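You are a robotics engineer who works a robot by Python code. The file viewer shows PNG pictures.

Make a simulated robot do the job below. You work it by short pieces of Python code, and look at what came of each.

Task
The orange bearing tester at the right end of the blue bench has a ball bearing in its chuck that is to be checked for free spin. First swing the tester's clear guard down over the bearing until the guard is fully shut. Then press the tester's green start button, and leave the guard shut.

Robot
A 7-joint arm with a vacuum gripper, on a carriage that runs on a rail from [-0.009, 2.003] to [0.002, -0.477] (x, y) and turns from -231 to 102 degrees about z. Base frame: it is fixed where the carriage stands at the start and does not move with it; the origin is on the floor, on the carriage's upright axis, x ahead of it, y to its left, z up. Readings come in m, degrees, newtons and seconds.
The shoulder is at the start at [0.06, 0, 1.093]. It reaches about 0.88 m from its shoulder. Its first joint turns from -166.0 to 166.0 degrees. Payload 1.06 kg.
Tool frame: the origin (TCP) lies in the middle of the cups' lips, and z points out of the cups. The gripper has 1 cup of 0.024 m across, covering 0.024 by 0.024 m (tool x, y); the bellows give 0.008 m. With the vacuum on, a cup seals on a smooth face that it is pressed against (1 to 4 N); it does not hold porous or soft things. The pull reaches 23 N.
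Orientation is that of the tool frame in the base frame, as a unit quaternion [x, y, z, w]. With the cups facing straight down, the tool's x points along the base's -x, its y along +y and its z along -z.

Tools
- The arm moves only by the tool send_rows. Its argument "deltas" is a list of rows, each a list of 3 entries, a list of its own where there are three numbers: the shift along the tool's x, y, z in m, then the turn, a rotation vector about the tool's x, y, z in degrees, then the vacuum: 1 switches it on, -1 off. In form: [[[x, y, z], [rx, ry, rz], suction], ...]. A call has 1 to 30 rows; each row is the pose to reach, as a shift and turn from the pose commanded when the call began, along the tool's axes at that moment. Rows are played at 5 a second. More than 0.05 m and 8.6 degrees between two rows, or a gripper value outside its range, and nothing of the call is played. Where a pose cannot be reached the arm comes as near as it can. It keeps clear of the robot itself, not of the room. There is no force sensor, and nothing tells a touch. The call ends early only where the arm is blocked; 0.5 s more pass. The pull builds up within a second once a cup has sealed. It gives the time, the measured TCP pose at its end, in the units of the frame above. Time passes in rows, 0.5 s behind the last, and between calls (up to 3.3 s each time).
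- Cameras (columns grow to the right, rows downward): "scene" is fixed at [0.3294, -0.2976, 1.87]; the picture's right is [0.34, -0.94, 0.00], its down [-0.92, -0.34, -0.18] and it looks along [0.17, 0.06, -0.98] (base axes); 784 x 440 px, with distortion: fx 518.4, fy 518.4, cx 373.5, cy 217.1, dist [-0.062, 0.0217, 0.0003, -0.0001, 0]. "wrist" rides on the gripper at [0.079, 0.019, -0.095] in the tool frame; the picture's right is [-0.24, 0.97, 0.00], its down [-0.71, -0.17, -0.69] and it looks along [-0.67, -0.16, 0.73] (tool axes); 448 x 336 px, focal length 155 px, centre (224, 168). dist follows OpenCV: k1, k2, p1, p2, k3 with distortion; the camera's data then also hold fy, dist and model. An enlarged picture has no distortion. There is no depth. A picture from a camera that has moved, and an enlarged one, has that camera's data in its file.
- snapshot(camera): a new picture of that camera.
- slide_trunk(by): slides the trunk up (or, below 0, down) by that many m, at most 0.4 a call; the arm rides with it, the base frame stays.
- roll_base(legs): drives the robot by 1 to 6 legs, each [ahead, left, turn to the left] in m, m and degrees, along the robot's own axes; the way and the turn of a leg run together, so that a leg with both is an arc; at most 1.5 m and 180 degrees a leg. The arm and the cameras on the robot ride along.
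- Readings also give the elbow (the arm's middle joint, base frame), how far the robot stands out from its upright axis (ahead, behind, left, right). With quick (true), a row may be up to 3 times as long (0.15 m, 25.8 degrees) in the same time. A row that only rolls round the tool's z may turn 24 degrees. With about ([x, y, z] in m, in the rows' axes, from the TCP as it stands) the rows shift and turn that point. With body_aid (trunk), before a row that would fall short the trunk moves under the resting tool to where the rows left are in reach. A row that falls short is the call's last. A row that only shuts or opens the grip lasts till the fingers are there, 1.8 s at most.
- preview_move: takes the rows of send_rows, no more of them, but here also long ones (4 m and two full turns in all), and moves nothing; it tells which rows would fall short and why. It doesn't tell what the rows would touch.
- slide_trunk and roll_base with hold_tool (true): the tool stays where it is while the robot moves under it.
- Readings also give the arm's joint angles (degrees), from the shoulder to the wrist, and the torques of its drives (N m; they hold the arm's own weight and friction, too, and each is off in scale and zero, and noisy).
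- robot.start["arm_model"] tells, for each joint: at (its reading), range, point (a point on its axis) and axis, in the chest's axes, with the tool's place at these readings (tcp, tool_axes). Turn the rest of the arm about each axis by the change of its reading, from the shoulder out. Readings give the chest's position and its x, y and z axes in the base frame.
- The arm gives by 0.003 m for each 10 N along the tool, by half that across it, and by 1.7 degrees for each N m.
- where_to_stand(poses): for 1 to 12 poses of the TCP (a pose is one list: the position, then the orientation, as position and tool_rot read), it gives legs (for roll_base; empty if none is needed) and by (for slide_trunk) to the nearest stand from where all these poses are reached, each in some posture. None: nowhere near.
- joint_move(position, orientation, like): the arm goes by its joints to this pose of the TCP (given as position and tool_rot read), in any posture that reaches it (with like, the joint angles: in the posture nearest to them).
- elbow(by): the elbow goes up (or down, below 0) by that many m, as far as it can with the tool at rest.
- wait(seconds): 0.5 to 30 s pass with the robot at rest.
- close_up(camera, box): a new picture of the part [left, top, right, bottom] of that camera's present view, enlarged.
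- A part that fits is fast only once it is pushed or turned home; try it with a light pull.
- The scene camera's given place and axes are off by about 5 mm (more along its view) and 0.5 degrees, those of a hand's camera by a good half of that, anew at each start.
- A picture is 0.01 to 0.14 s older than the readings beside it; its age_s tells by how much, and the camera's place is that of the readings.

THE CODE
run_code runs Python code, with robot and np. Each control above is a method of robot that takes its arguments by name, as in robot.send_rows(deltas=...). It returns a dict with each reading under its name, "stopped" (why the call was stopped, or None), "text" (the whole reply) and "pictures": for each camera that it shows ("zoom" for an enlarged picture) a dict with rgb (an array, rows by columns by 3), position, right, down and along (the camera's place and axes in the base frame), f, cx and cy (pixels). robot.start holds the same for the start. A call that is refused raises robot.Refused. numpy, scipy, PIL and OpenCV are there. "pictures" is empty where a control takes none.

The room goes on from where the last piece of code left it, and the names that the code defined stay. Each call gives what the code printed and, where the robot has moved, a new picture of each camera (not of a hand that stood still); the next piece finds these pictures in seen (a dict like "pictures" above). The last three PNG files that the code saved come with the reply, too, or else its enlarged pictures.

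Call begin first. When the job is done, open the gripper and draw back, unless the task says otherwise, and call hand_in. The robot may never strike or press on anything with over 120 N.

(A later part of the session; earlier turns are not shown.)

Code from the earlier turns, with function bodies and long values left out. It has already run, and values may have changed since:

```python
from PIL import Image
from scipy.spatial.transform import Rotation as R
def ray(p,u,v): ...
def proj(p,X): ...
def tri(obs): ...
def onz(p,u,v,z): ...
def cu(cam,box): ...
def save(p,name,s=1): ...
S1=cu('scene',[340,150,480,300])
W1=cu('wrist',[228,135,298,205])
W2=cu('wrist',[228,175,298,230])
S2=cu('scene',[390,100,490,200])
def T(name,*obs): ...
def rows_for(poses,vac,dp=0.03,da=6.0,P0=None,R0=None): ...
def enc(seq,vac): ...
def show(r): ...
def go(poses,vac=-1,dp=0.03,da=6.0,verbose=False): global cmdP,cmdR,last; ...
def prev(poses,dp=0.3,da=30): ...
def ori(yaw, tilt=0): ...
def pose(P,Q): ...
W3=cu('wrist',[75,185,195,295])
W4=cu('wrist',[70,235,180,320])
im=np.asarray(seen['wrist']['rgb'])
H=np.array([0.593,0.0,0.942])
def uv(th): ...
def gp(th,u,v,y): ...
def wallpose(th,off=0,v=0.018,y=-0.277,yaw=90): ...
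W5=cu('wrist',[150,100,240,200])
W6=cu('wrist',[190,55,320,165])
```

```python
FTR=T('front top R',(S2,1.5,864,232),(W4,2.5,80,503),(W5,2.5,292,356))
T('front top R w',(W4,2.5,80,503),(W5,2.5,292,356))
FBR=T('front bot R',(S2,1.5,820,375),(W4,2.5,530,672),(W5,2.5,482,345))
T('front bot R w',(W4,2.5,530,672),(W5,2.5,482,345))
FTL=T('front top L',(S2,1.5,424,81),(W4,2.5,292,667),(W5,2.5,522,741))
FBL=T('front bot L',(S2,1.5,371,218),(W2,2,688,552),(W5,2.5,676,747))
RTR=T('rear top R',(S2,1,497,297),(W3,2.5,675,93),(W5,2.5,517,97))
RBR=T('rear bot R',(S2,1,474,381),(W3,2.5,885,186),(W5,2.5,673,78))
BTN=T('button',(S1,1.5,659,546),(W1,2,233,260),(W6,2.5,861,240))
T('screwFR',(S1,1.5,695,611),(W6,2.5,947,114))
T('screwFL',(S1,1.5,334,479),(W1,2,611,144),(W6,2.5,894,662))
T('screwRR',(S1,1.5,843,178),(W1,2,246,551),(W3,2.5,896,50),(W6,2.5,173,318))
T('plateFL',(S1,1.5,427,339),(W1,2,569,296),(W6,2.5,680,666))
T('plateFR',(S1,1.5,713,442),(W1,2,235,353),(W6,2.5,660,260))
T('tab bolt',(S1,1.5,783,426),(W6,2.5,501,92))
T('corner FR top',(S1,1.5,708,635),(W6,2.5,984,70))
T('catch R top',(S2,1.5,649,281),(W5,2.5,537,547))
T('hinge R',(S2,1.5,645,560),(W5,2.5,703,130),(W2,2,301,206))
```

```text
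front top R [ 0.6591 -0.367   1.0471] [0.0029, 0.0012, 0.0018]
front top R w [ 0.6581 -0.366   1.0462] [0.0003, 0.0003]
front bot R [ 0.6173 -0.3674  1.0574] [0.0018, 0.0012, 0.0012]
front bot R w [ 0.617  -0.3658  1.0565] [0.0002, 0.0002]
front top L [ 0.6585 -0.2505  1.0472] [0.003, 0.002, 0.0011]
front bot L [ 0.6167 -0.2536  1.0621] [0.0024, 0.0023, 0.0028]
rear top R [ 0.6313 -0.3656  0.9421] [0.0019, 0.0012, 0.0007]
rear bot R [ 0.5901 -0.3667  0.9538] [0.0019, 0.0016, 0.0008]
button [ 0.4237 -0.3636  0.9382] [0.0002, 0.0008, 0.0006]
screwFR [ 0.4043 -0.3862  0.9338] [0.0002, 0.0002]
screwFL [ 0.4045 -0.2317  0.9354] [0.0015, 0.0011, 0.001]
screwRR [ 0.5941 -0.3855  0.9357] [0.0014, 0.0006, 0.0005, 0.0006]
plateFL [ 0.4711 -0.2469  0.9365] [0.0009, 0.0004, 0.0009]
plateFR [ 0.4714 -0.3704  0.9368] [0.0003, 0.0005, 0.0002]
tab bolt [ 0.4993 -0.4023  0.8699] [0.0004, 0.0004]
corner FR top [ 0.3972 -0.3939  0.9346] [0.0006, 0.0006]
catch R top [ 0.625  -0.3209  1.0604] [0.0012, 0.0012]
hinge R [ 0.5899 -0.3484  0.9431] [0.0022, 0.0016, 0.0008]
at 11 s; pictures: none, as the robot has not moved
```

```python
H=np.array([0.592,0.0,0.942]);TH0=104.6
U,V=uv(TH0);C=np.array([0.6378,0,1.052]);UW=(C-H)@U;VW=(C-H)@V;print(UW,VW)
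def wallpose(th,off=0,v=None,y=-0.275,yaw=95):
    return gp(th,UW+off,VW if v is None else v,y),ori(yaw,90-th)
r=go([((0.55,-0.33,1.16),ori(90))])
r=robot.roll_base(legs=[[0,0.12,0]],hold_tool=True);print(r['text'])
last=r;cmdP=np.array(r['position']);cmdR=R.from_quat(r['tool_rot'])
prev([wallpose(TH0,0.03),wallpose(TH0,0)]+[wallpose(t,0) for t in range(100,-1,-5)])
```

```text
0.11799278536055155 0.016593450601331838
t 12.1 pos [0.5508, -0.3275, 1.1608] q [0.708, -0.706, 0.003, 0.003] stopped None
 j [19.3, 21.8, 17.4, 90.2, -7.3, 69.0, -90.5] tq [0.72, -12.12, 0.94, -6.97, 0.11, 0.05, -0.04] elbow [0.2131, -0.3194, 1.4468]
 err [0.0008 0.0025 0.0008] [-0.4862  0.      0.1621]
clock: 15.2
position: [0.5512, -0.3297, 1.1619]
tool_rot: [0.709, -0.706, 0.004, 0.002]
joint angles: [29.2, 26.2, 13.9, 83.2, -6.8, 71.3, -104.6]
joint torques: [0.12, -13.55, 0.82, -6.74, 0.02, 0.02, 0.0]
elbow: [0.223, -0.2387, 1.4306]
trunk travel left (down, up): [-0.56, 0.03]
robot x, y, heading: [-0.0014, -0.1611, 0.4]
stands out: [0.596, 0.223, 2.374, 0.526]
chest position: [-0.0005, -0.1614, 1.1535]
chest axes: [[1.0, 0.0047, 0.0], [-0.0047, 1.0, 0.0001], [0.0, -0.0001, 1.0]]
every row is in reach
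at 15 s; pictures: scene, wrist
```

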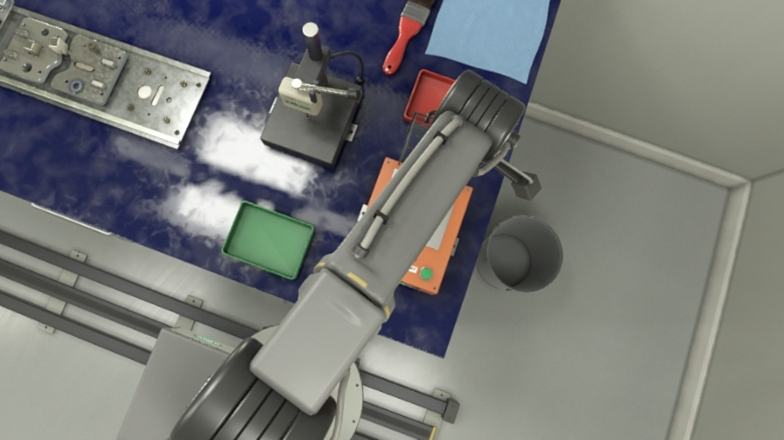

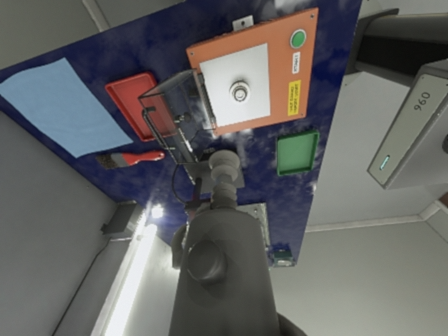

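```python
sc=robot.start['pictures']['scene'];w0=robot.start['pictures']['wrist']
T('gauge knob',(sc,1,353,93),(w0,1,316,228))
T('gauge column top',(sc,1,311,29),(w0,1,345,243))
T('gauge base FR',(sc,1,333,164),(w0,1,305,169))
```

```text
gauge knob [ 0.6391 -0.1514  1.0938] [0.0019, 0.0019]
gauge column top [ 0.7055 -0.0594  1.1262] [0.004, 0.004]
gauge base FR [ 0.5677 -0.1235  0.8865] [0.0019, 0.0019]
at 15 s; pictures: none, as the robot has not moved
```

```python
r=go([((0.62,-0.29,1.14),ori(95,-8)),wallpose(TH0,0.02,y=-0.276)])
W7=cu('wrist',[165,95,275,205]);save(W7,'w7.png',2.5)
```

```text
t 16.8 pos [0.6443, -0.2757, 1.0703] q [0.731, -0.67, -0.095, 0.086] stopped None
 j [16.0, 57.0, 13.0, 46.6, -12.6, 91.9, -101.0] tq [0.67, -19.15, 1.0, -6.47, 0.03, 0.12, 0.04] elbow [0.3496, -0.2336, 1.3021]
 err [ 0.0015  0.0003 -0.0011] [ 0.0864  0.1268 -0.0249]
at 17 s; pictures: scene, wrist, w7.png
```

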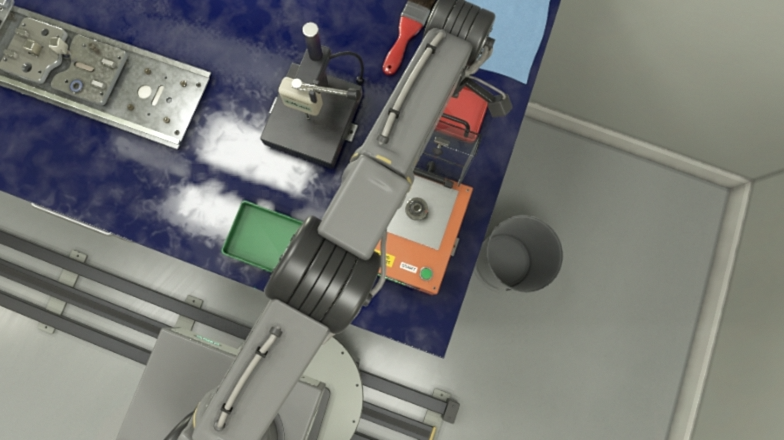

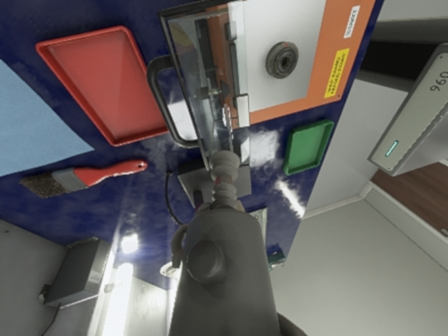

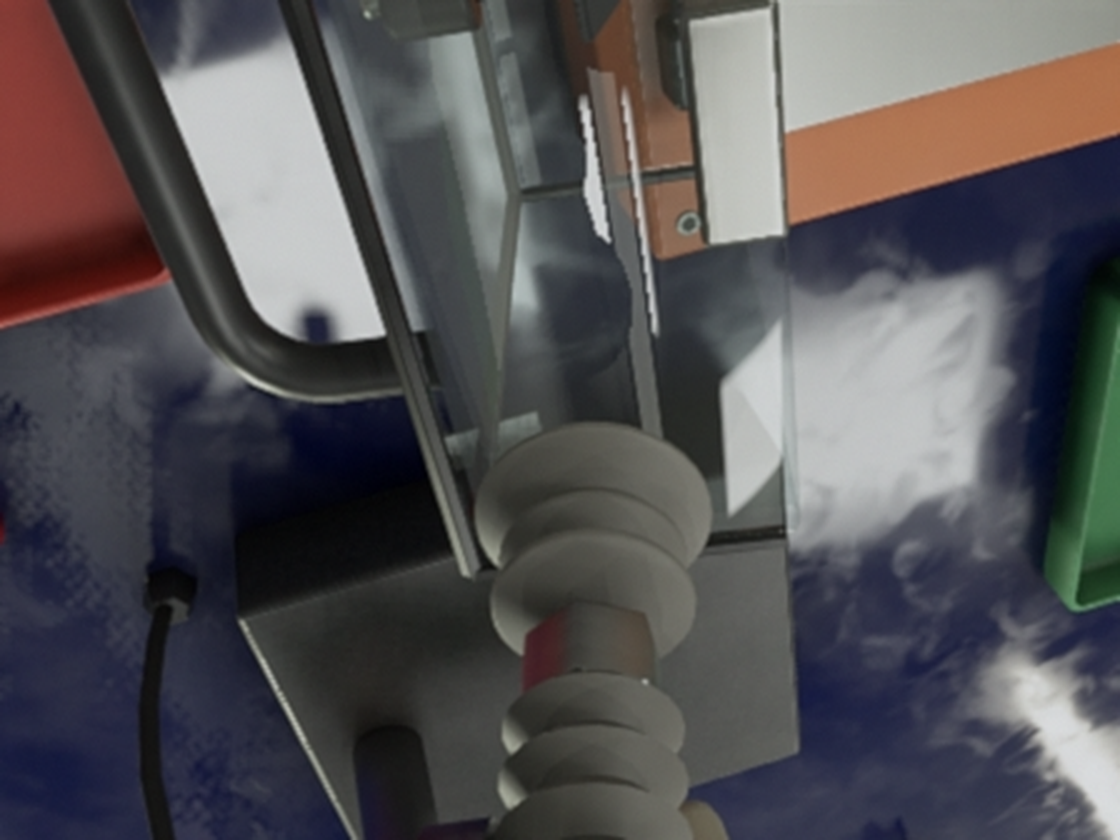

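```python
W8=cu('wrist',[150,0,260,60]);save(W8,'w8.png',2.5)
a=T('FTL',(W4,2.5,292,667),(W5,2.5,522,741),(W7,2.5,467,577))
b=T('FBL',(W5,2.5,676,747),(W7,2.5,790,538))
for X in (a,b,FTR,FBR): print((X-H)@U,(X-H)@V)
for nm,X in (('FTL',FTL),('FBL',np.array([0.617,-0.251,1.057])),('target',wallpose(TH0,0,y=-0.276)[0]),('tcp',np.array(last['position']))): print(nm,proj(W7,X)*2.5)
print(proj(W8,FTR)*2.5,proj(W8,FBR)*2.5)
```

```text
FTL [ 0.6577 -0.2488  1.0463] [0.0007, 0.0009, 0.0008]
FBL [ 0.6166 -0.25    1.0574] [0.001, 0.001]
0.11750826598856826 0.03727774212737627
0.11785281446010999 -0.005289265402499304
0.11856233907602542 0.038412948484981106
0.11805798481775014 -0.004568294423374217
FTL [459.9214 567.0082]
FBL [781.5365 523.22  ]
target [589.4992 388.3694]
tcp [574.8276 500.047 ]
[41.7228 47.066 ] [ 907.9361 -161.4148]
at 17 s; pictures: w8.png
```

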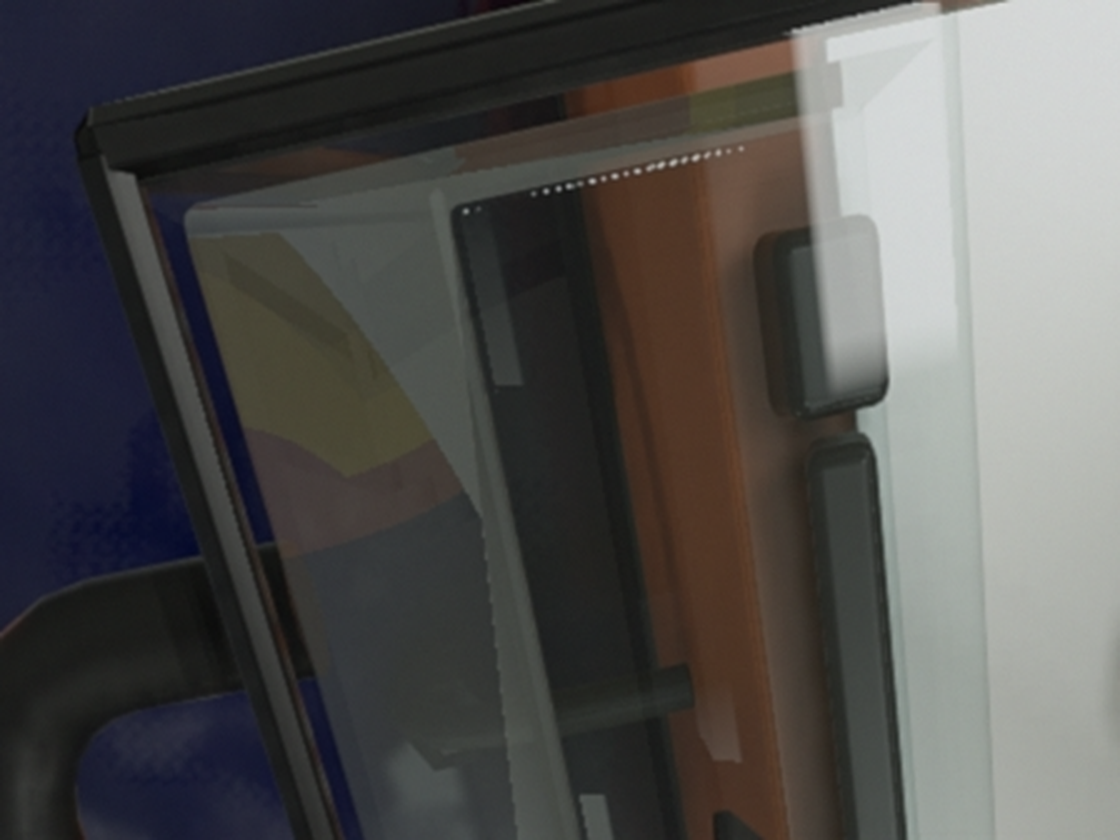

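```python
Y=-0.275
r=go([wallpose(TH0,0.004,v=0.0155,y=Y)],dp=0.008)
P1=cu('wrist',[165,95,275,205]);save(P1,'p1.png',2)
r=go([wallpose(TH0,-0.0025,v=0.0155,y=Y)],vac=1,dp=0.002,verbose=True)
r=robot.wait(seconds=1.0);print(r['text'])
P2=cu('wrist',[165,95,275,205]);save(P2,'p2.png',2)
```

```text
t 17.8 pos [0.6392, -0.2749, 1.0561] q [0.731, -0.67, -0.094, 0.085] stopped None
 j [16.4, 56.0, 13.1, 51.1, -12.5, 88.5, -100.4] tq [0.1, -18.66, 1.18, -6.85, 0.0, 0.2, -0.01] elbow [0.3493, -0.2356, 1.3098]
 err [ 0.0014  0.0001 -0.    ] [ 0.0934 -0.0338 -0.0258]
clock: 18.7
position: [0.6365, -0.2744, 1.0524]
tool_rot: [0.731, -0.67, -0.093, 0.086]
joint angles: [16.5, 55.9, 13.0, 51.9, -12.6, 87.8, -100.4]
joint torques: [2.19, -2.6, -1.21, 3.58, -0.04, 0.31, 0.01]
elbow: [0.3458, -0.2335, 1.3101]
joints allow a turn about the tool's z of: [290.0, -80.0]
trunk travel left (down, up): [-0.56, 0.03]
robot x, y, heading: [-0.0014, -0.161, 0.4]
stands out: [0.735, 0.223, 2.374, 0.526]
chest position: [-0.0007, -0.161, 1.1536]
chest axes: [[1.0, 0.0048, 0.0002], [-0.0048, 1.0, -0.0001], [-0.0002, 0.0001, 1.0]]
 err [0.0004 0.0006 0.0025] [-0.0672 -0.0408 -0.0052]
clock: 19.7
position: [0.637, -0.2747, 1.0515]
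tool_rot: [0.731, -0.67, -0.095, 0.086]
joint angles: [16.5, 55.9, 13.0, 52.0, -12.6, 87.7, -100.3]
joint torques: [1.69, -3.87, -1.23, 2.93, -0.15, 0.26, -0.01]
elbow: [0.3458, -0.2335, 1.3101]
trunk travel left (down, up): [-0.56, 0.03]
robot x, y, heading: [-0.0014, -0.161, 0.4]
stands out: [0.735, 0.223, 2.374, 0.526]
chest position: [-0.0006, -0.161, 1.1535]
chest axes: [[1.0, 0.0048, 0.0001], [-0.0048, 1.0, -0.0001], [-0.0001, 0.0001, 1.0]]
at 20 s; pictures: scene, wrist, p1.png, p2.png
```

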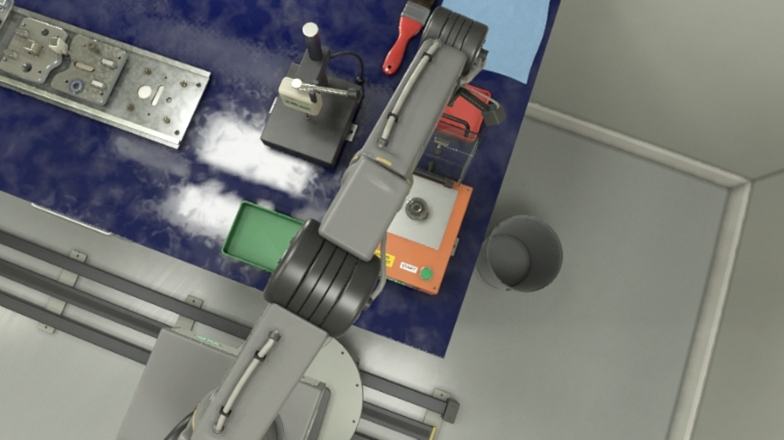

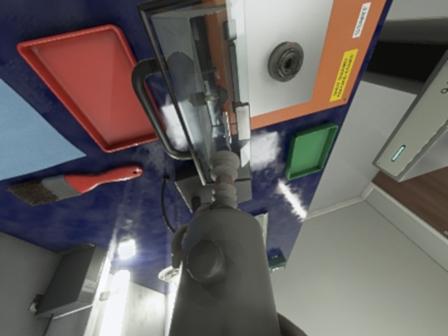

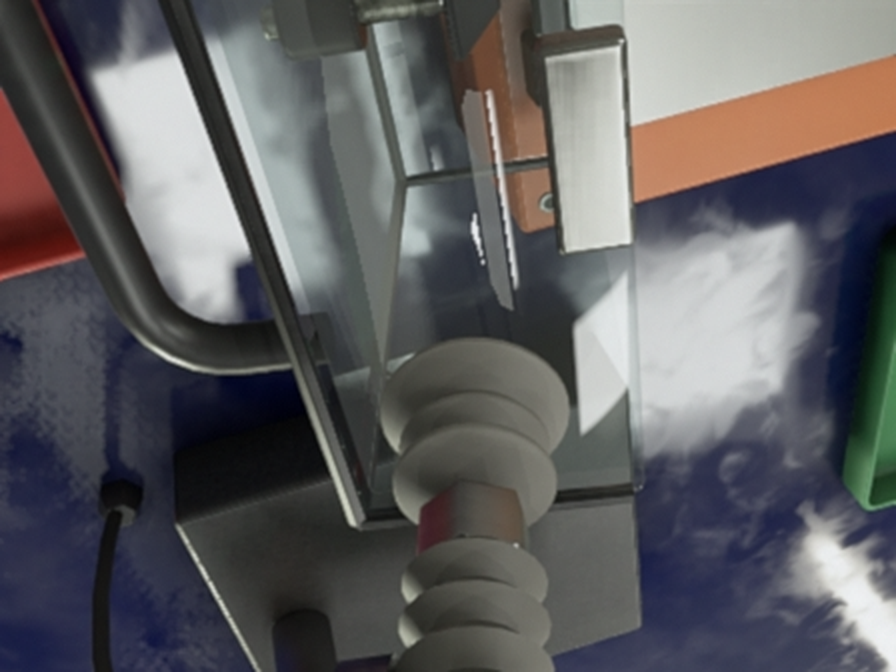

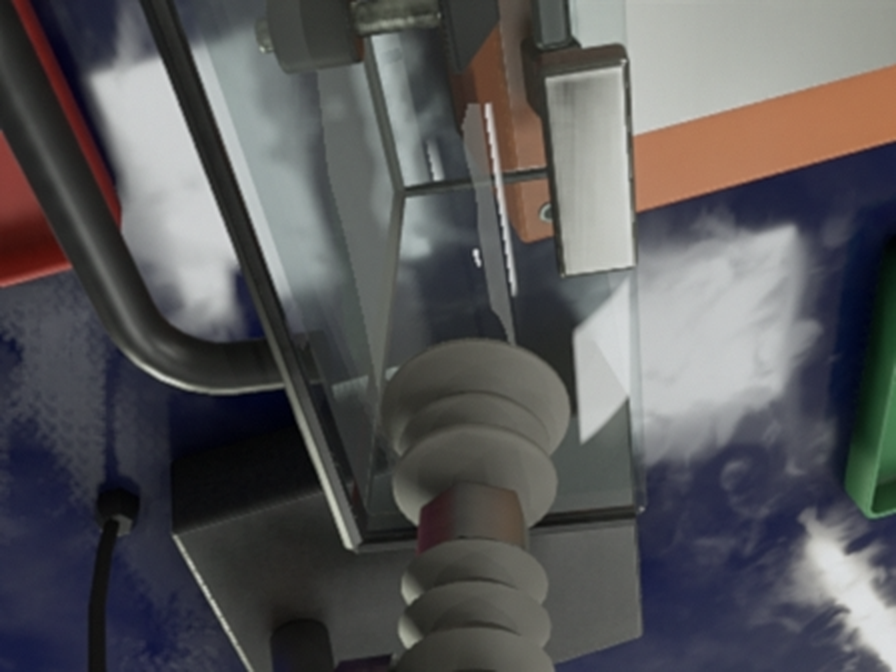

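```python
r=go([wallpose(TH0,-0.0005,v=0.0155,y=Y)],vac=1,dp=0.002)
P3=cu('wrist',[165,95,275,205]);save(P3,'p3.png',2)
r=go([wallpose(TH0,0.001,v=0.0155,y=Y)],vac=1,dp=0.002)
P4=cu('wrist',[165,95,275,205]);save(P4,'p4.png',2)
```

```text
t 20.2 pos [0.6369, -0.2747, 1.0513] q [0.731, -0.67, -0.096, 0.085] stopped None
 j [16.5, 56.0, 13.0, 51.9, -12.6, 87.8, -100.3] tq [1.26, -6.59, -0.63, 1.39, 0.02, 0.15, 0.0] elbow [0.3458, -0.2335, 1.3101]
 err [ 0.0003  0.0003 -0.0005] [ 0.247   0.1339 -0.0454]
t 20.6 pos [0.6369, -0.2747, 1.0513] q [0.731, -0.67, -0.096, 0.085] stopped None
 j [16.5, 56.0, 13.0, 51.9, -12.5, 87.8, -100.4] tq [2.55, -7.35, -1.12, -0.29, -0.29, 0.03, -0.07] elbow [0.3458, -0.2335, 1.3101]
 err [-0.0001  0.0003 -0.0019] [ 0.247   0.1339 -0.0454]
at 21 s; pictures: scene, wrist, p3.png, p4.png
```

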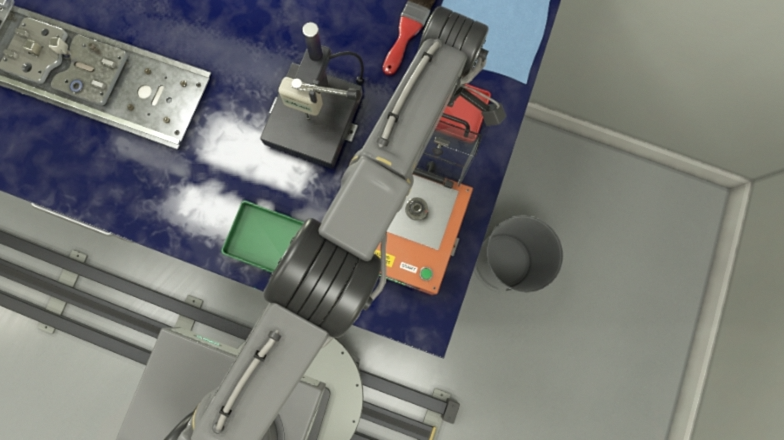

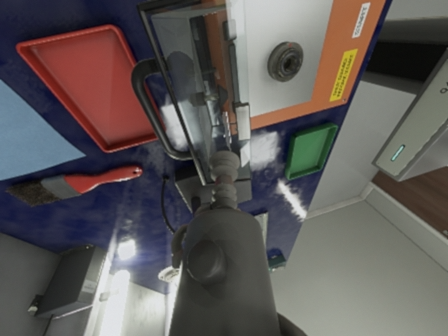

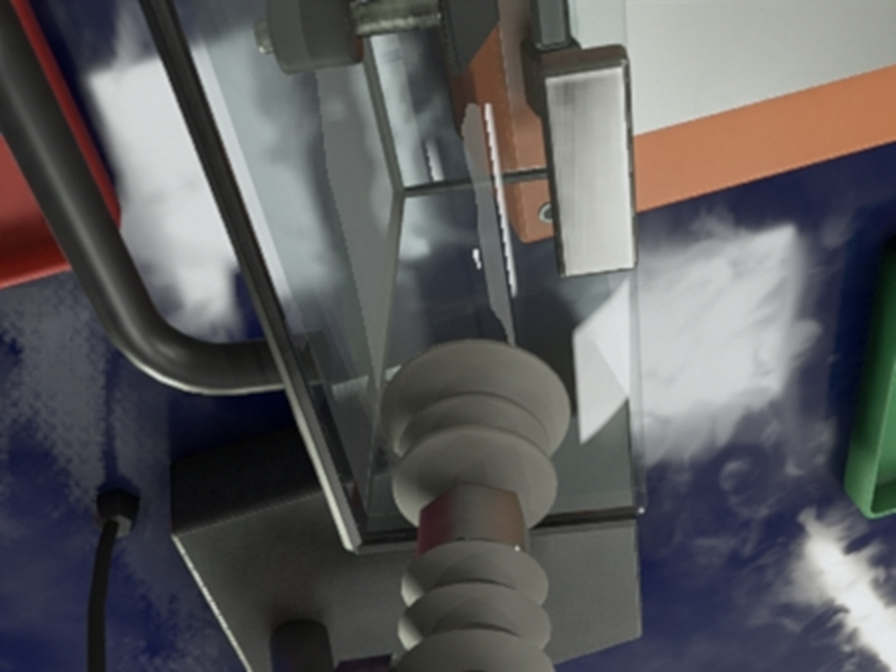

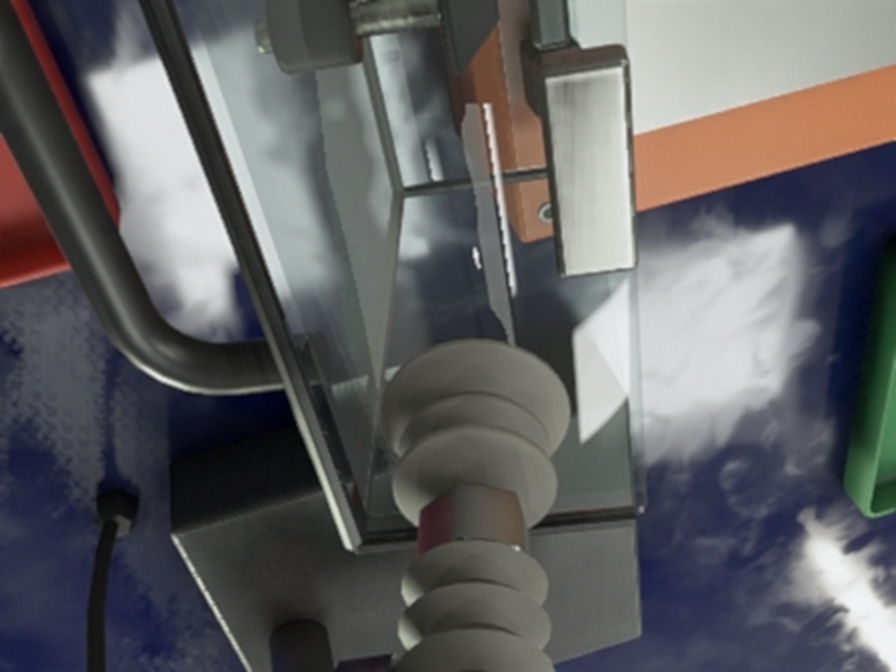

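```python
AM=robot.start['arm_model']
def fk(r):
    q=np.radians(np.array(r['joint angles'])-np.array(AM['at']))
    Rm=R.identity();t=np.zeros(3);pts=[];axs=[]
    for i in range(7):
        p=Rm.apply(AM['point'][i])+t;a=Rm.apply(AM['axis'][i]);a/=np.linalg.norm(a)
        pts.append(p);axs.append(a)
        Q=R.from_rotvec(a*q[i]);Rm=Q*Rm;t=Q.apply(t-p)+p
    tcp=Rm.apply(AM['tcp'])+t
    c=np.array(r['chest position'])
    return np.array(pts)+c,np.array(axs),tcp+c
def jac(r):
    pts,axs,tcp=fk(r);return np.array([np.cross(a,tcp-p) for p,a in zip(pts,axs)])
free=[([61.2,-3.5,-13.6,97.2,-0.8,86.2,-74.7],[0.34,-6.51,-0.05,-7.06,0.01,0.03,0.01]),
([61.3,-3.5,-13.4,97.3,-0.8,86.1,-74.7],[0.26,-5.94,-0.2,-7.2,0.07,0.08,-0.03]),
([61.3,-3.4,-13.5,97.2,-0.8,86.2,-74.7],[0.22,-7.28,0.13,-7.05,0.04,0.09,0.0]),
([35.5,28.0,11.0,98.0,-6.7,54.5,-111.5],[0.03,-13.61,0.87,-6.26,0.12,-0.08,0.03]),
([35.4,45.6,17.2,84.0,-15.4,52.8,-138.7],[0.47,-16.28,1.54,-5.91,0.02,-0.08,0.02]),
([25.6,23.6,15.4,87.3,-7.0,69.9,-99.0],[0.55,-12.73,0.94,-7.07,0.12,0.1,-0.05]),
([19.3,21.8,17.4,90.2,-7.3,69.0,-90.5],[0.72,-12.12,0.94,-6.97,0.11,0.05,-0.04]),
([29.2,26.2,13.9,83.2,-6.8,71.3,-104.6],[0.12,-13.55,0.82,-6.74,0.02,0.02,0.0]),
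([16.0,57.0,13.0,46.6,-12.6,91.9,-101.0],[0.67,-19.15,1.0,-6.47,0.03,0.12,0.04]),
([16.4,56.0,13.1,51.1,-12.5,88.5,-100.4],[0.1,-18.66,1.18,-6.85,0.0,0.2,-0.01])]
def greg(q):
    pts,axs,tcp=fk({'joint angles':q,'chest position':[0,0,0]})
    A=np.zeros((7,3))
    for k,(X,n) in enumerate(((pts[3],3),(pts[5],5),(tcp,7))):
        for i in range(n): A[i,k]=np.cross(axs[i],X-pts[i])[2]
    return np.hstack([A,np.eye(7)])
def fitg():
    global GP
    A=np.vstack([greg(q) for q,t in free]);b=np.hstack([t for q,t in free])
    GP=np.linalg.lstsq(A,b,rcond=None)[0];print(GP,np.std((A@GP-b).reshape(-1,7),axis=0))
fitg()
def force(r):
    d=np.array(r['joint torques'])-greg(r['joint angles'])@GP
    Wt=np.array([1/.3,1/.5,1/.25,1/.25,1/.08,1/.08,0])
    F=np.linalg.lstsq(jac(r)*Wt[:,None],-d*Wt,rcond=None)[0]
    return F
print(force(last))
for i in range(4):
    r=robot.wait(seconds=0.7);print(r['position'],r['joint torques'],force(r))
```

```text
[25.0938 15.9759  3.3464  0.348   0.7391 -0.0627 -0.3545  0.0572  0.0199
 -0.003 ] [0.2316 0.3339 0.1276 0.1465 0.0441 0.0636 0.0283]
[ 4.5008  2.2187 19.1049]
[0.637, -0.2747, 1.0516] [2.41, -7.3, -1.37, 0.13, -0.46, 0.05, -0.01] [ 4.8735  2.6195 19.7698]
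[0.6371, -0.2747, 1.0517] [2.45, -7.07, -1.33, 0.19, -0.46, 0.06, -0.02] [ 4.9702  2.6039 20.0045]
[0.6371, -0.2747, 1.0518] [2.37, -6.92, -1.39, 0.33, -0.47, 0.05, -0.02] [ 5.0203  2.6046 20.3614]
[0.6371, -0.2747, 1.0519] [2.51, -6.87, -1.36, 0.42, -0.47, 0.07, 0.0] [ 5.1758  2.6346 20.4821]
at 23 s; pictures: scene, wrist
```

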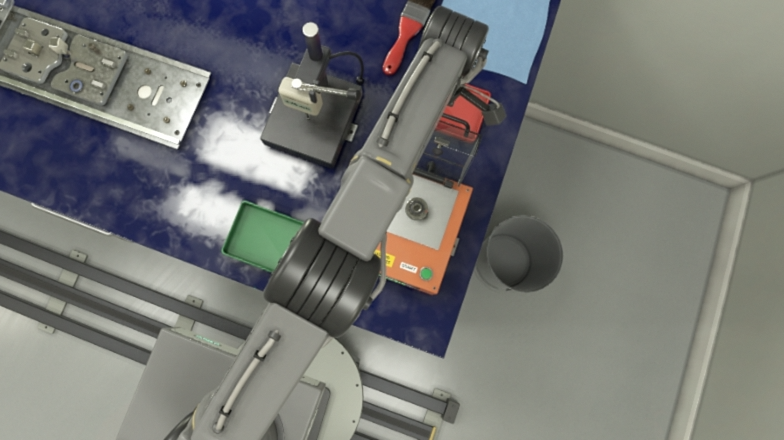

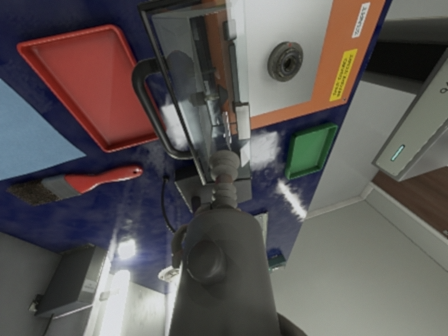

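```python
VV=0.0155;OFF=-0.0008
def arc(t0,t1,step=2.0,off=None):
    n=int(np.ceil(abs(t1-t0)/step))
    r=go([wallpose(t,OFF if off is None else off,v=VV,y=Y) for t in np.linspace(t0,t1,n+1)],vac=1)
    F=force(r);U,V=uv(t1);e=np.array(r['position'])-cmdP
    print(' F',F,'radial',round(F@U,1),'tang',round(F@V,1),' err u,v',round(e@U,4),round(e@V,4))
    return r
r=arc(TH0,90)
P5=cu('wrist',[165,95,275,205]);save(P5,'p5.png',2)
```

```text
t 25.6 pos [0.6073, -0.2748, 1.0586] q [0.737, -0.676, 0.0, 0.001] stopped None
 j [22.1, 39.0, 15.0, 80.3, -10.7, 62.0, -100.0] tq [-0.39, -2.68, 0.23, 1.76, 0.22, 0.54, 0.03] elbow [0.2833, -0.2391, 1.3914]
 err [-0.0002  0.0002 -0.0006] [-0.0845  0.0774 -0.0561]
 F [ 2.4132 -1.411  23.2228] radial 23.2 tang 2.4  err u,v -0.0006 -0.0002
at 26 s; pictures: scene, wrist, p5.png
```

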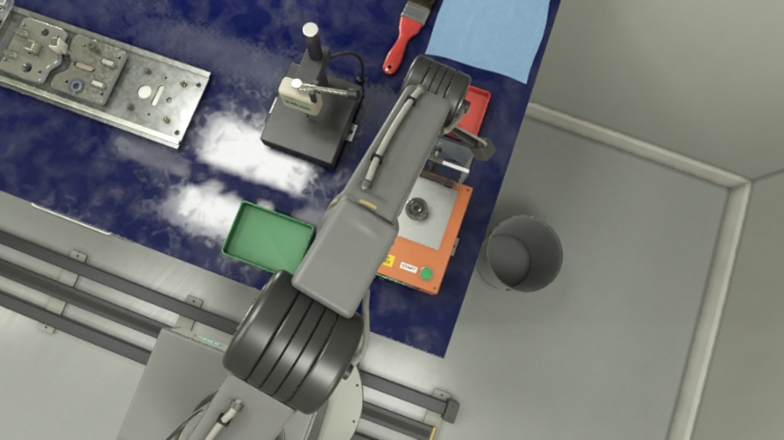

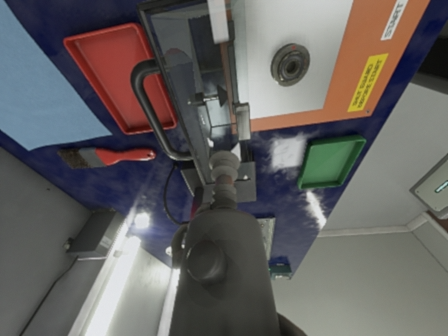

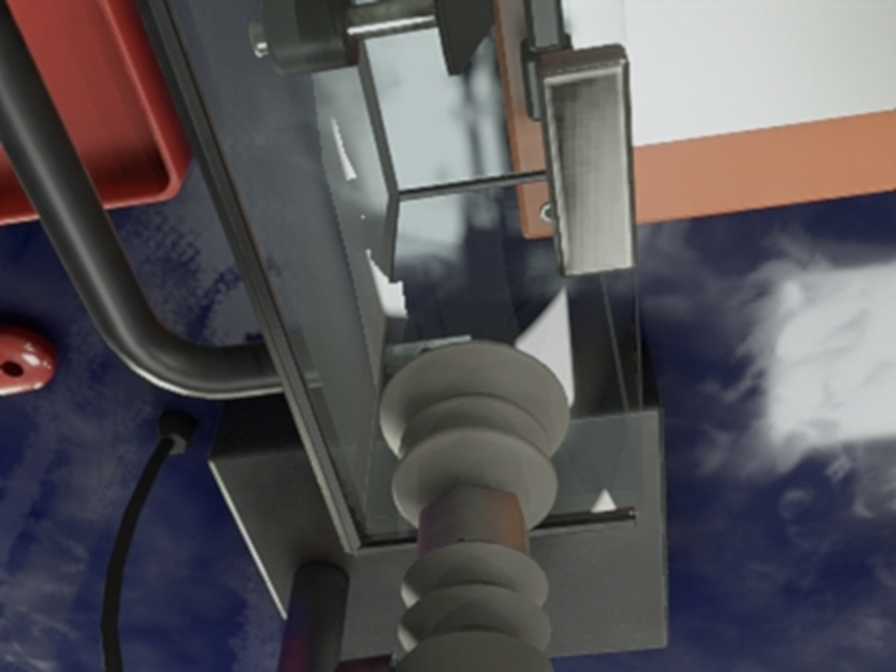

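```python
r=arc(90,72)
r=arc(72,55)
P6=cu('wrist',[165,95,275,205]);save(P6,'p6.png',2)
```

```text
t 28.1 pos [0.5691, -0.2743, 1.0587] q [0.729, -0.667, 0.115, -0.106] stopped None
 j [29.7, 25.4, 18.3, 105.2, -6.4, 33.2, -104.1] tq [-1.31, -2.87, 1.65, 0.05, 0.32, 0.19, -0.04] elbow [0.2179, -0.2376, 1.4371]
 err [-0.0014  0.0007  0.0005] [0.0386 0.0112 0.0921]
 F [-4.875  -2.4653 20.924 ] radial 21.4 tang 1.8  err u,v 0.0009 -0.0012
t 30.6 pos [0.5366, -0.2751, 1.047] q [0.704, -0.643, 0.221, -0.205] stopped None
 j [47.4, 20.4, 32.7, 124.1, 2.3, 5.1, -116.6] tq [-2.38, -2.52, 2.83, -2.71, 0.11, -0.04, -0.03] elbow [0.1743, -0.252, 1.4537]
 err [-0.0009 -0.0001  0.0001] [ 0.1474 -0.0889  0.2323]
 F [-12.5844  -2.882   19.2033] radial 22.9 tang 0.7  err u,v 0.0006 -0.0007
at 31 s; pictures: scene, wrist, p6.png
```

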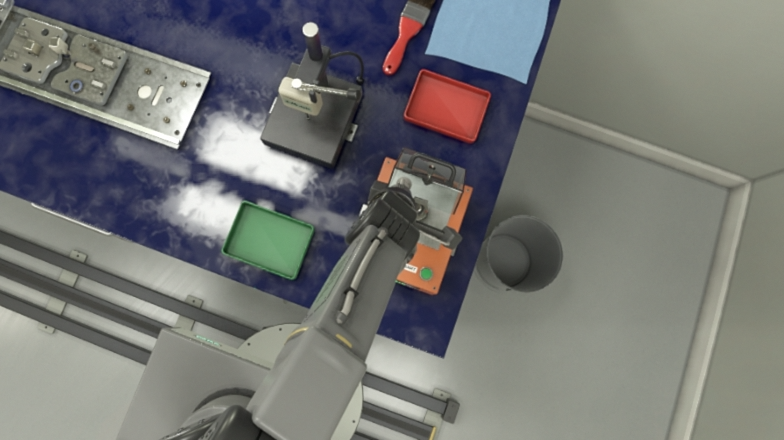

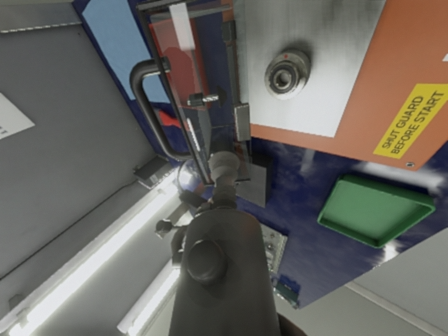

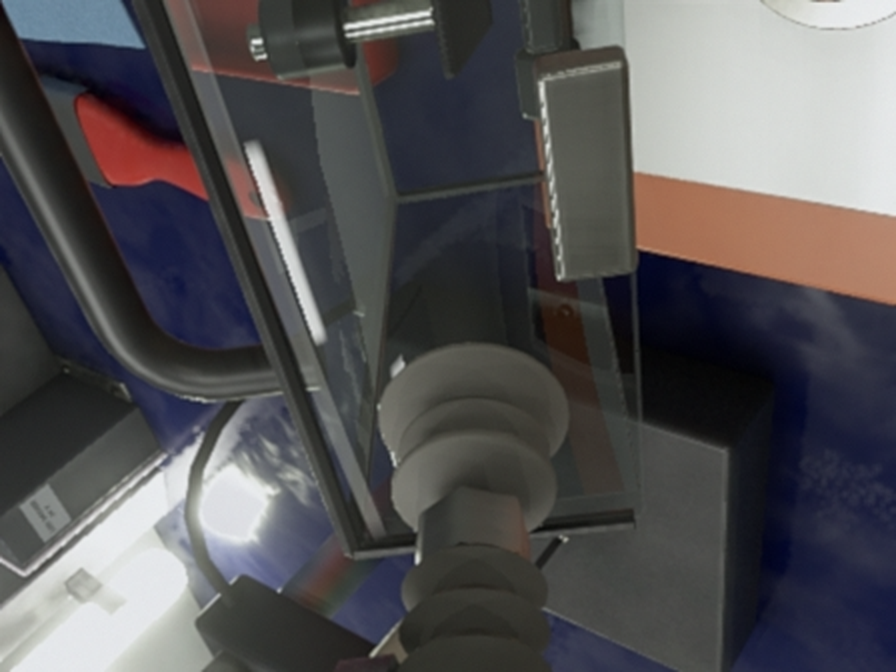

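```python
prev([wallpose(t,OFF,v=VV,y=Y) for t in np.arange(53,9,-2)])
r=arc(55,45,step=1.5)
r=arc(45,35,step=1.5)
S7=cu('scene',[320,130,490,310]);save(S7,'s7.png',1.5)
```

```text
every row is in reach
t 32.5 pos [0.5188, -0.2755, 1.0357] q [0.682, -0.623, 0.282, -0.26] stopped None
 j [63.3, 24.0, 46.9, 133.0, -2.6, -12.0, -117.8] tq [-3.52, -4.14, 4.17, -4.39, -0.23, 0.05, 0.0] elbow [0.1569, -0.2883, 1.445]
 err [-0.0013 -0.0005 -0.0001] [ 0.0618 -0.1006  0.2028]
 F [-14.6111  -4.6048  14.8225] radial 20.8 tang 0.1  err u,v 0.0008 -0.001
t 34.3 pos [0.5038, -0.2757, 1.022] q [0.655, -0.597, 0.34, -0.313] stopped None
 j [69.6, 30.6, 49.9, 139.7, -9.6, -29.6, -119.0] tq [-3.15, -5.98, 4.79, -5.35, -0.38, -0.1, -0.01] elbow [0.1539, -0.3262, 1.4273]
 err [-0.0011 -0.0007  0.0001] [-0.0163 -0.0798  0.2962]
 F [-16.7202  -3.6858  11.7903] radial 20.5 tang 0.1  err u,v 0.0009 -0.0006
at 34 s; pictures: scene, wrist, s7.png
```

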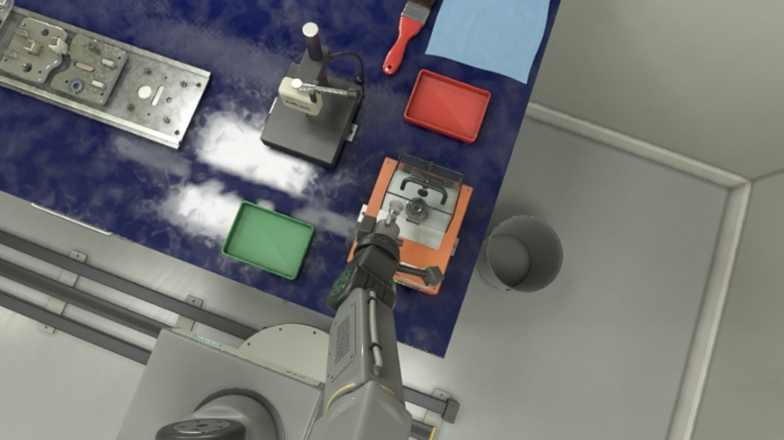

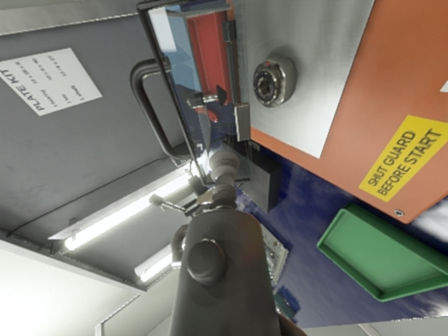

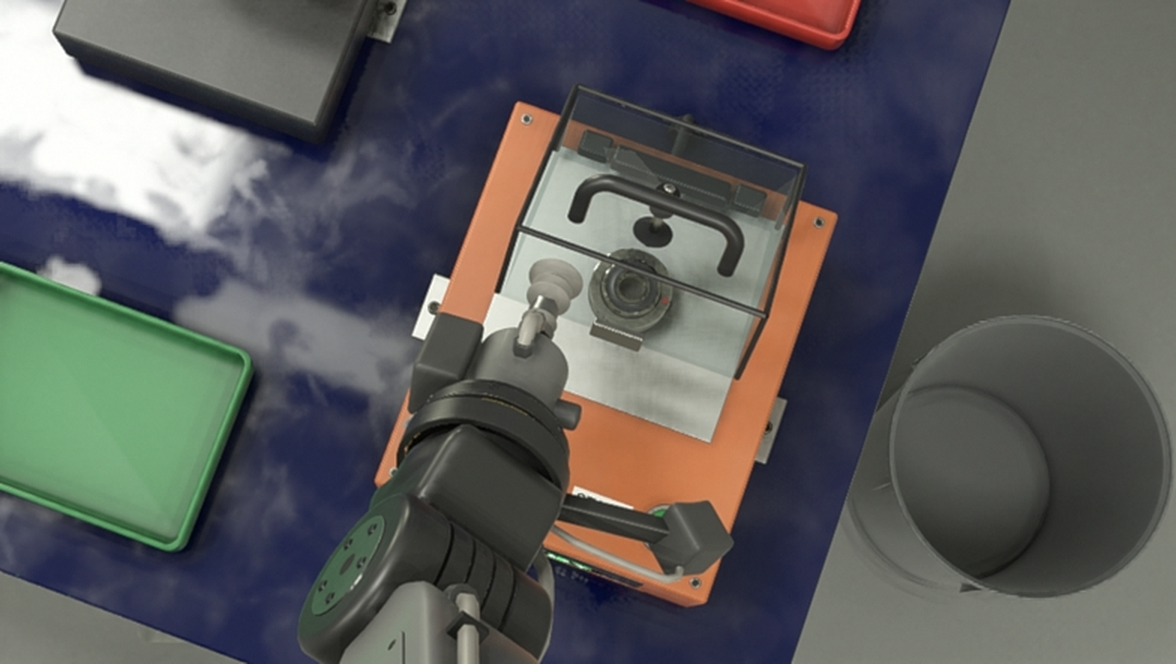

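```python
r=arc(35,23,step=1.5,off=-0.0012)
if not r['stopped']:
    r=arc(23,12,step=1.5,off=-0.0012)
S7=cu('scene',[320,150,490,330]);save(S7,'s7.png',1.5)
```

```text
t 36.4 pos [0.4908, -0.2754, 1.0031] q [0.617, -0.562, 0.405, -0.373] stopped None
 j [71.4, 42.1, 46.0, 143.7, -19.8, -49.7, -123.0] tq [-3.43, -7.84, 6.15, -6.12, -0.63, -0.29, -0.06] elbow [0.163, -0.38, 1.3815]
 err [ 0.0003 -0.0004  0.0012] [-0.0246  0.1725  0.3259]
 F [-21.2331  -3.1368   8.5978] radial 22.9 tang -0.4  err u,v 0.0002 0.0012
t 38.6 pos [0.4799, -0.2752, 0.982] q [0.575, -0.524, 0.462, -0.426] stopped None
 j [71.7, 55.5, 40.0, 143.1, -32.2, -65.7, -128.3] tq [-4.55, -11.13, 9.16, -5.84, -0.85, -0.39, 0.05] elbow [0.1765, -0.4278, 1.3176]
 err [-0.0011 -0.0002  0.0006] [0.0206 0.1374 0.3309]
 F [-27.0258  -3.5349   4.2457] radial 27.3 tang -1.5  err u,v 0.0012 0.0003
at 39 s; pictures: scene, wrist, s7.png
```

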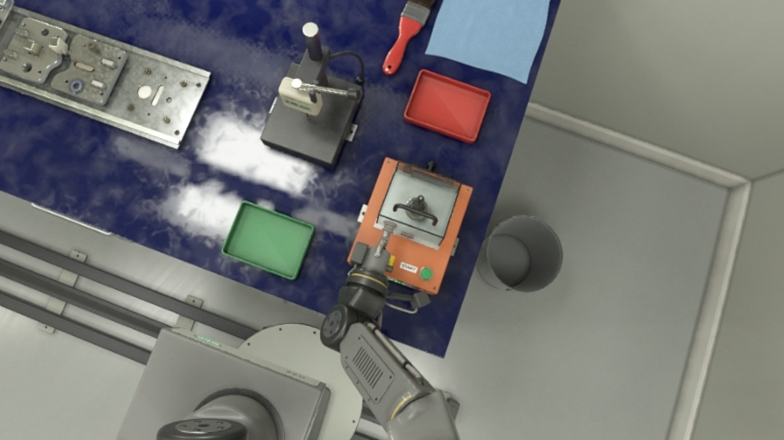

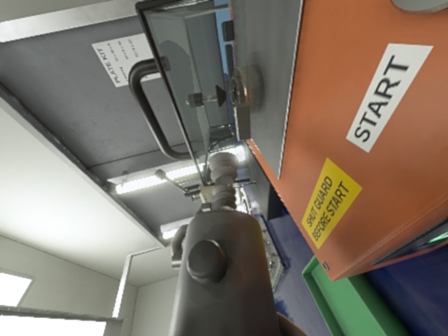

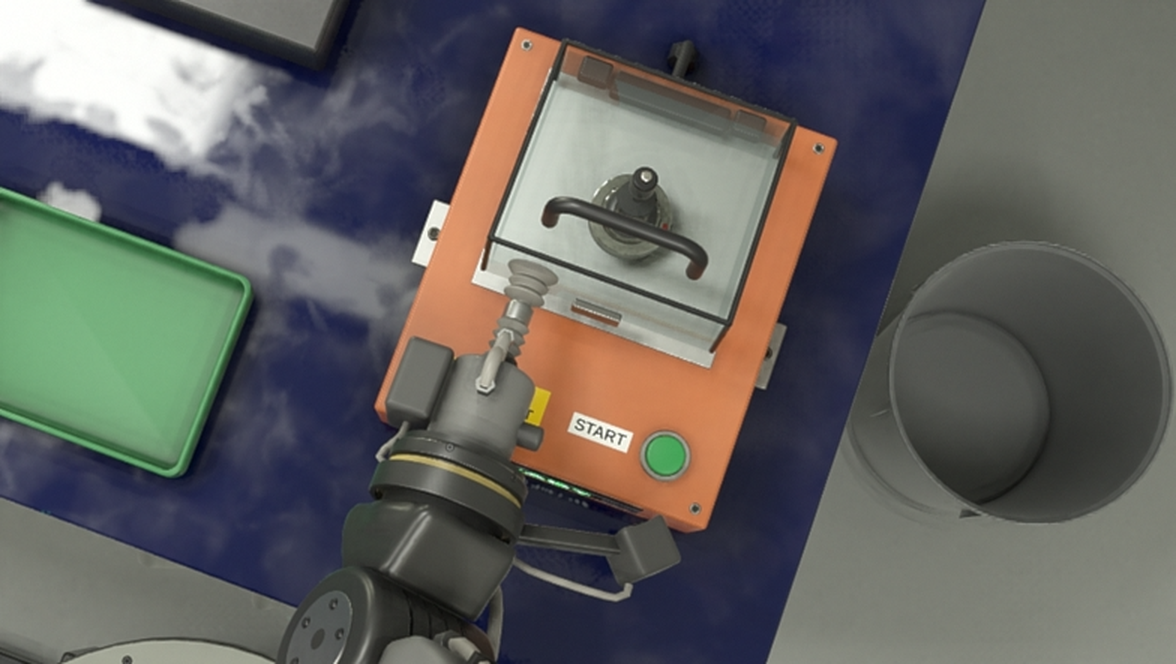

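```python
prev([wallpose(t,OFF,v=VV,y=Y) for t in (10,8,6,4.5)]+[wallpose(4.5,0.012,v=VV,y=Y)])
r=arc(12,4.5,step=1.0,off=-0.0002)
A1=robot.snapshot(camera='wrist')['pictures']['wrist'];save(A1,'a1.png',2)
if not r['stopped']:
    p=wallpose(4.5,-0.0002,v=VV,y=Y)
    r=go([p,p,p],vac=-1);print(force(r))
    r=go([wallpose(4.5,0.010,v=VV,y=Y)],vac=-1,dp=0.003);print(force(r))
A2=robot.snapshot(camera='wrist')['pictures']['wrist'];save(A2,'a2.png',2)
S7=cu('scene',[320,150,490,330]);save(S7,'s7.png',1.5)
```

```text
every row is in reach
t 40.8 pos [0.4758, -0.2752, 0.965] q [0.542, -0.495, 0.5, -0.46] stopped None
 j [70.9, 64.1, 35.4, 140.4, -41.8, -75.0, -130.4] tq [-4.14, -12.4, 10.31, -4.08, -1.14, -0.7, 0.03] elbow [0.183, -0.4488, 1.2736]
 err [ 0.     -0.0002 -0.0017] [ 0.0191 -0.0747  0.2076]
 F [-24.663   -3.2679  -1.4059] radial 24.5 tang -3.3  err u,v -0.0001 -0.0017
t 42.0 pos [0.4751, -0.2743, 0.9659] q [0.542, -0.495, 0.5, -0.46] stopped None
 j [70.9, 64.2, 35.4, 140.5, -41.8, -75.2, -130.5] tq [0.09, -11.82, 4.67, 0.13, -0.46, -0.61, -0.03] elbow [0.183, -0.4488, 1.2736]
 err [-0.0007  0.0007 -0.0008] [ 0.0191 -0.0747  0.2076]
[-2.452  -0.1738 -0.7566]
t 43.1 pos [0.4655, -0.2745, 0.9661] q [0.542, -0.495, 0.5, -0.46] stopped None
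 j [72.1, 64.1, 35.0, 141.8, -42.9, -75.6, -131.0] tq [0.17, -11.25, 4.17, 0.52, -0.38, -0.53, -0.03] elbow [0.1782, -0.4474, 1.2721]
 err [-0.0001  0.0005 -0.0014] [ 0.0191 -0.0747  0.2076]
[-1.4471 -0.1103 -0.2102]
at 43 s; pictures: scene, wrist, a1.png, a2.png, s7.png
```

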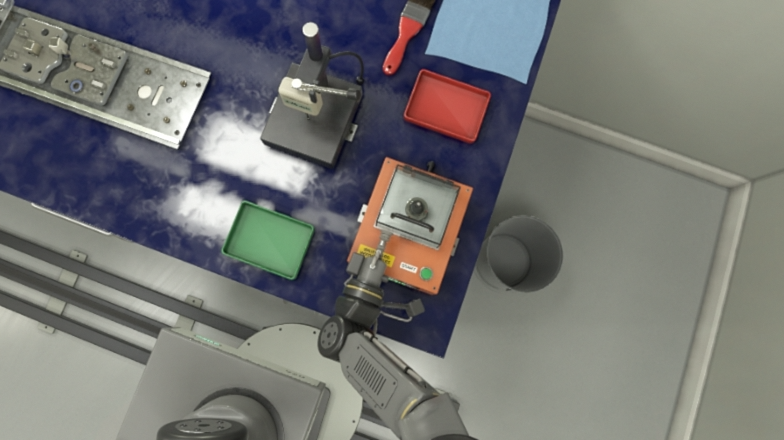

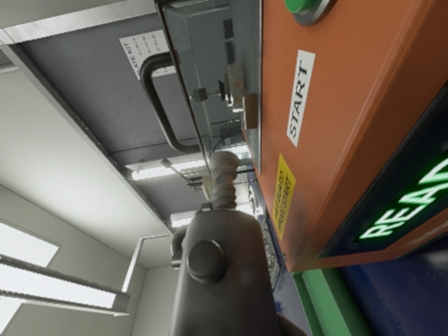

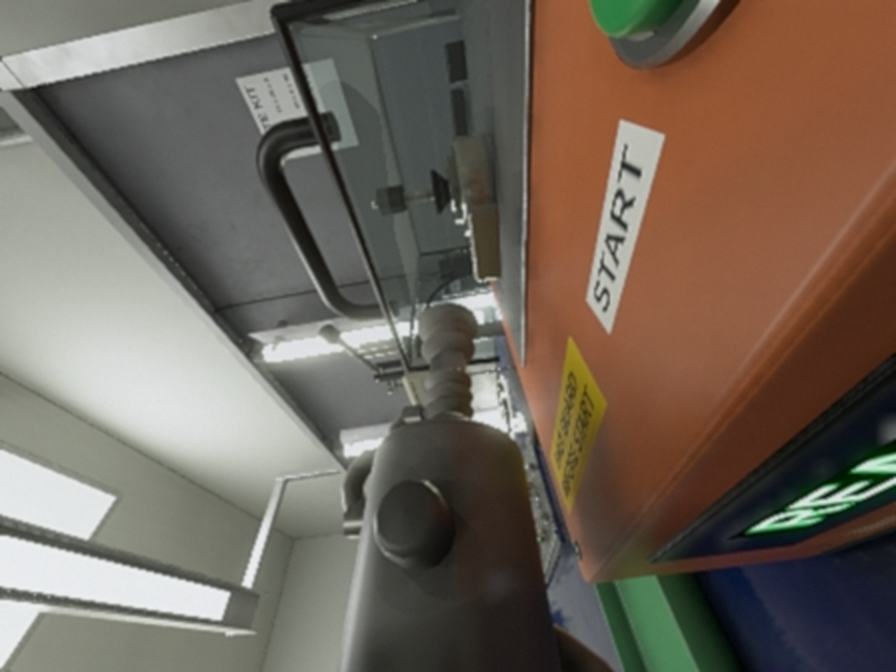

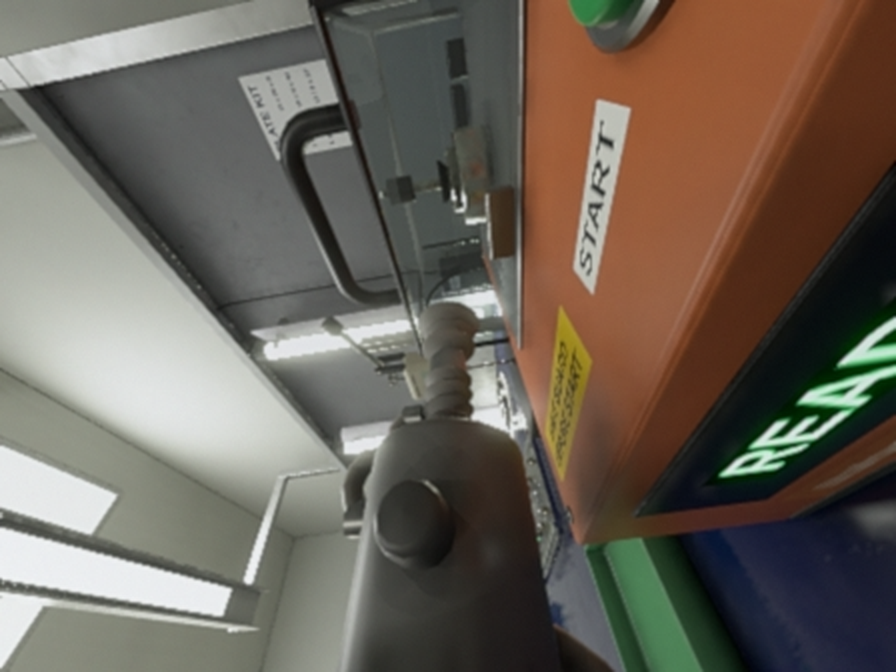

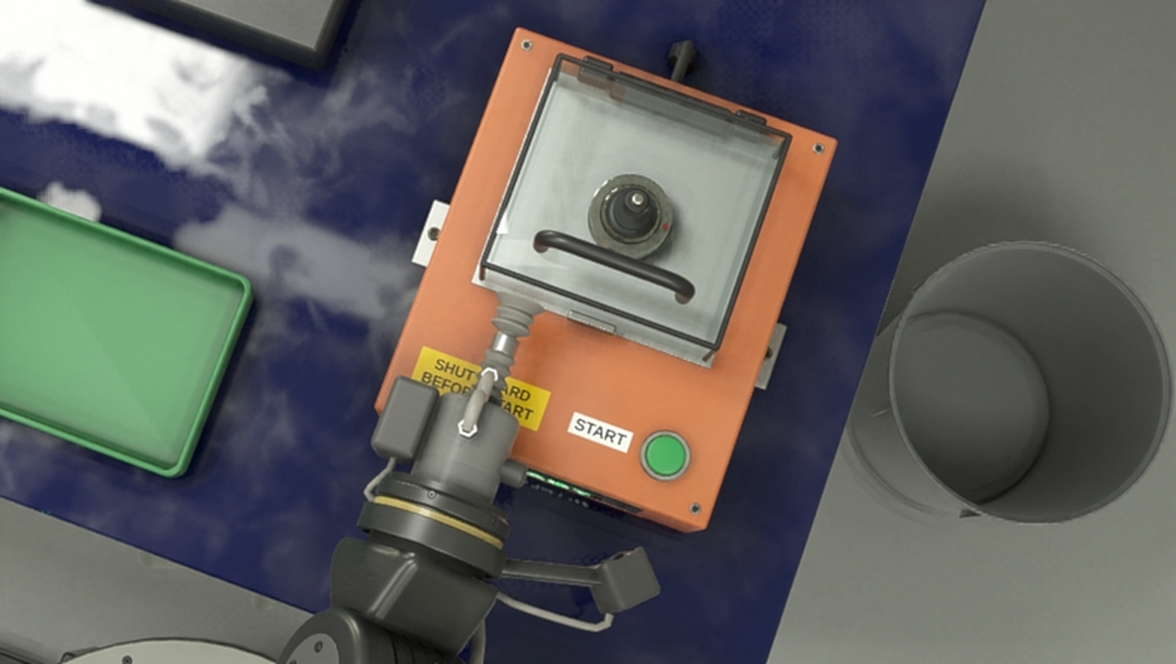

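```python
G1=cu('wrist',[205,70,285,150]);save(G1,'g1.png',2.5)
G2=cu('wrist',[150,0,290,80]);save(G2,'g2.png',2.5)
S8=cu('scene',[370,160,470,260]);save(S8,'s8.png',1.5)
for nm,th in (('shut',0),('1deg',1),('2deg',2)):
    print(nm,'FTR',proj(G2,gp(th,0.1177,0.0375,-0.366))*2.5,'FBR',proj(G2,gp(th,0.1177,-0.005,-0.366))*2.5,'FBmid',proj(G1,gp(th,0.1177,-0.005,-0.309))*2.5)
```

```text
shut FTR [95.2929  7.2173] FBR [ 853.5541 -160.4293] FBmid [690.2783 405.2392]
1deg FTR [62.6615 16.3601] FBR [ 816.1388 -152.3632] FBmid [659.0864 411.3956]
2deg FTR [30.939  25.3696] FBR [ 778.6323 -144.17  ] FBmid [627.7926 417.3285]
at 43 s; pictures: g1.png, g2.png, s8.png
```

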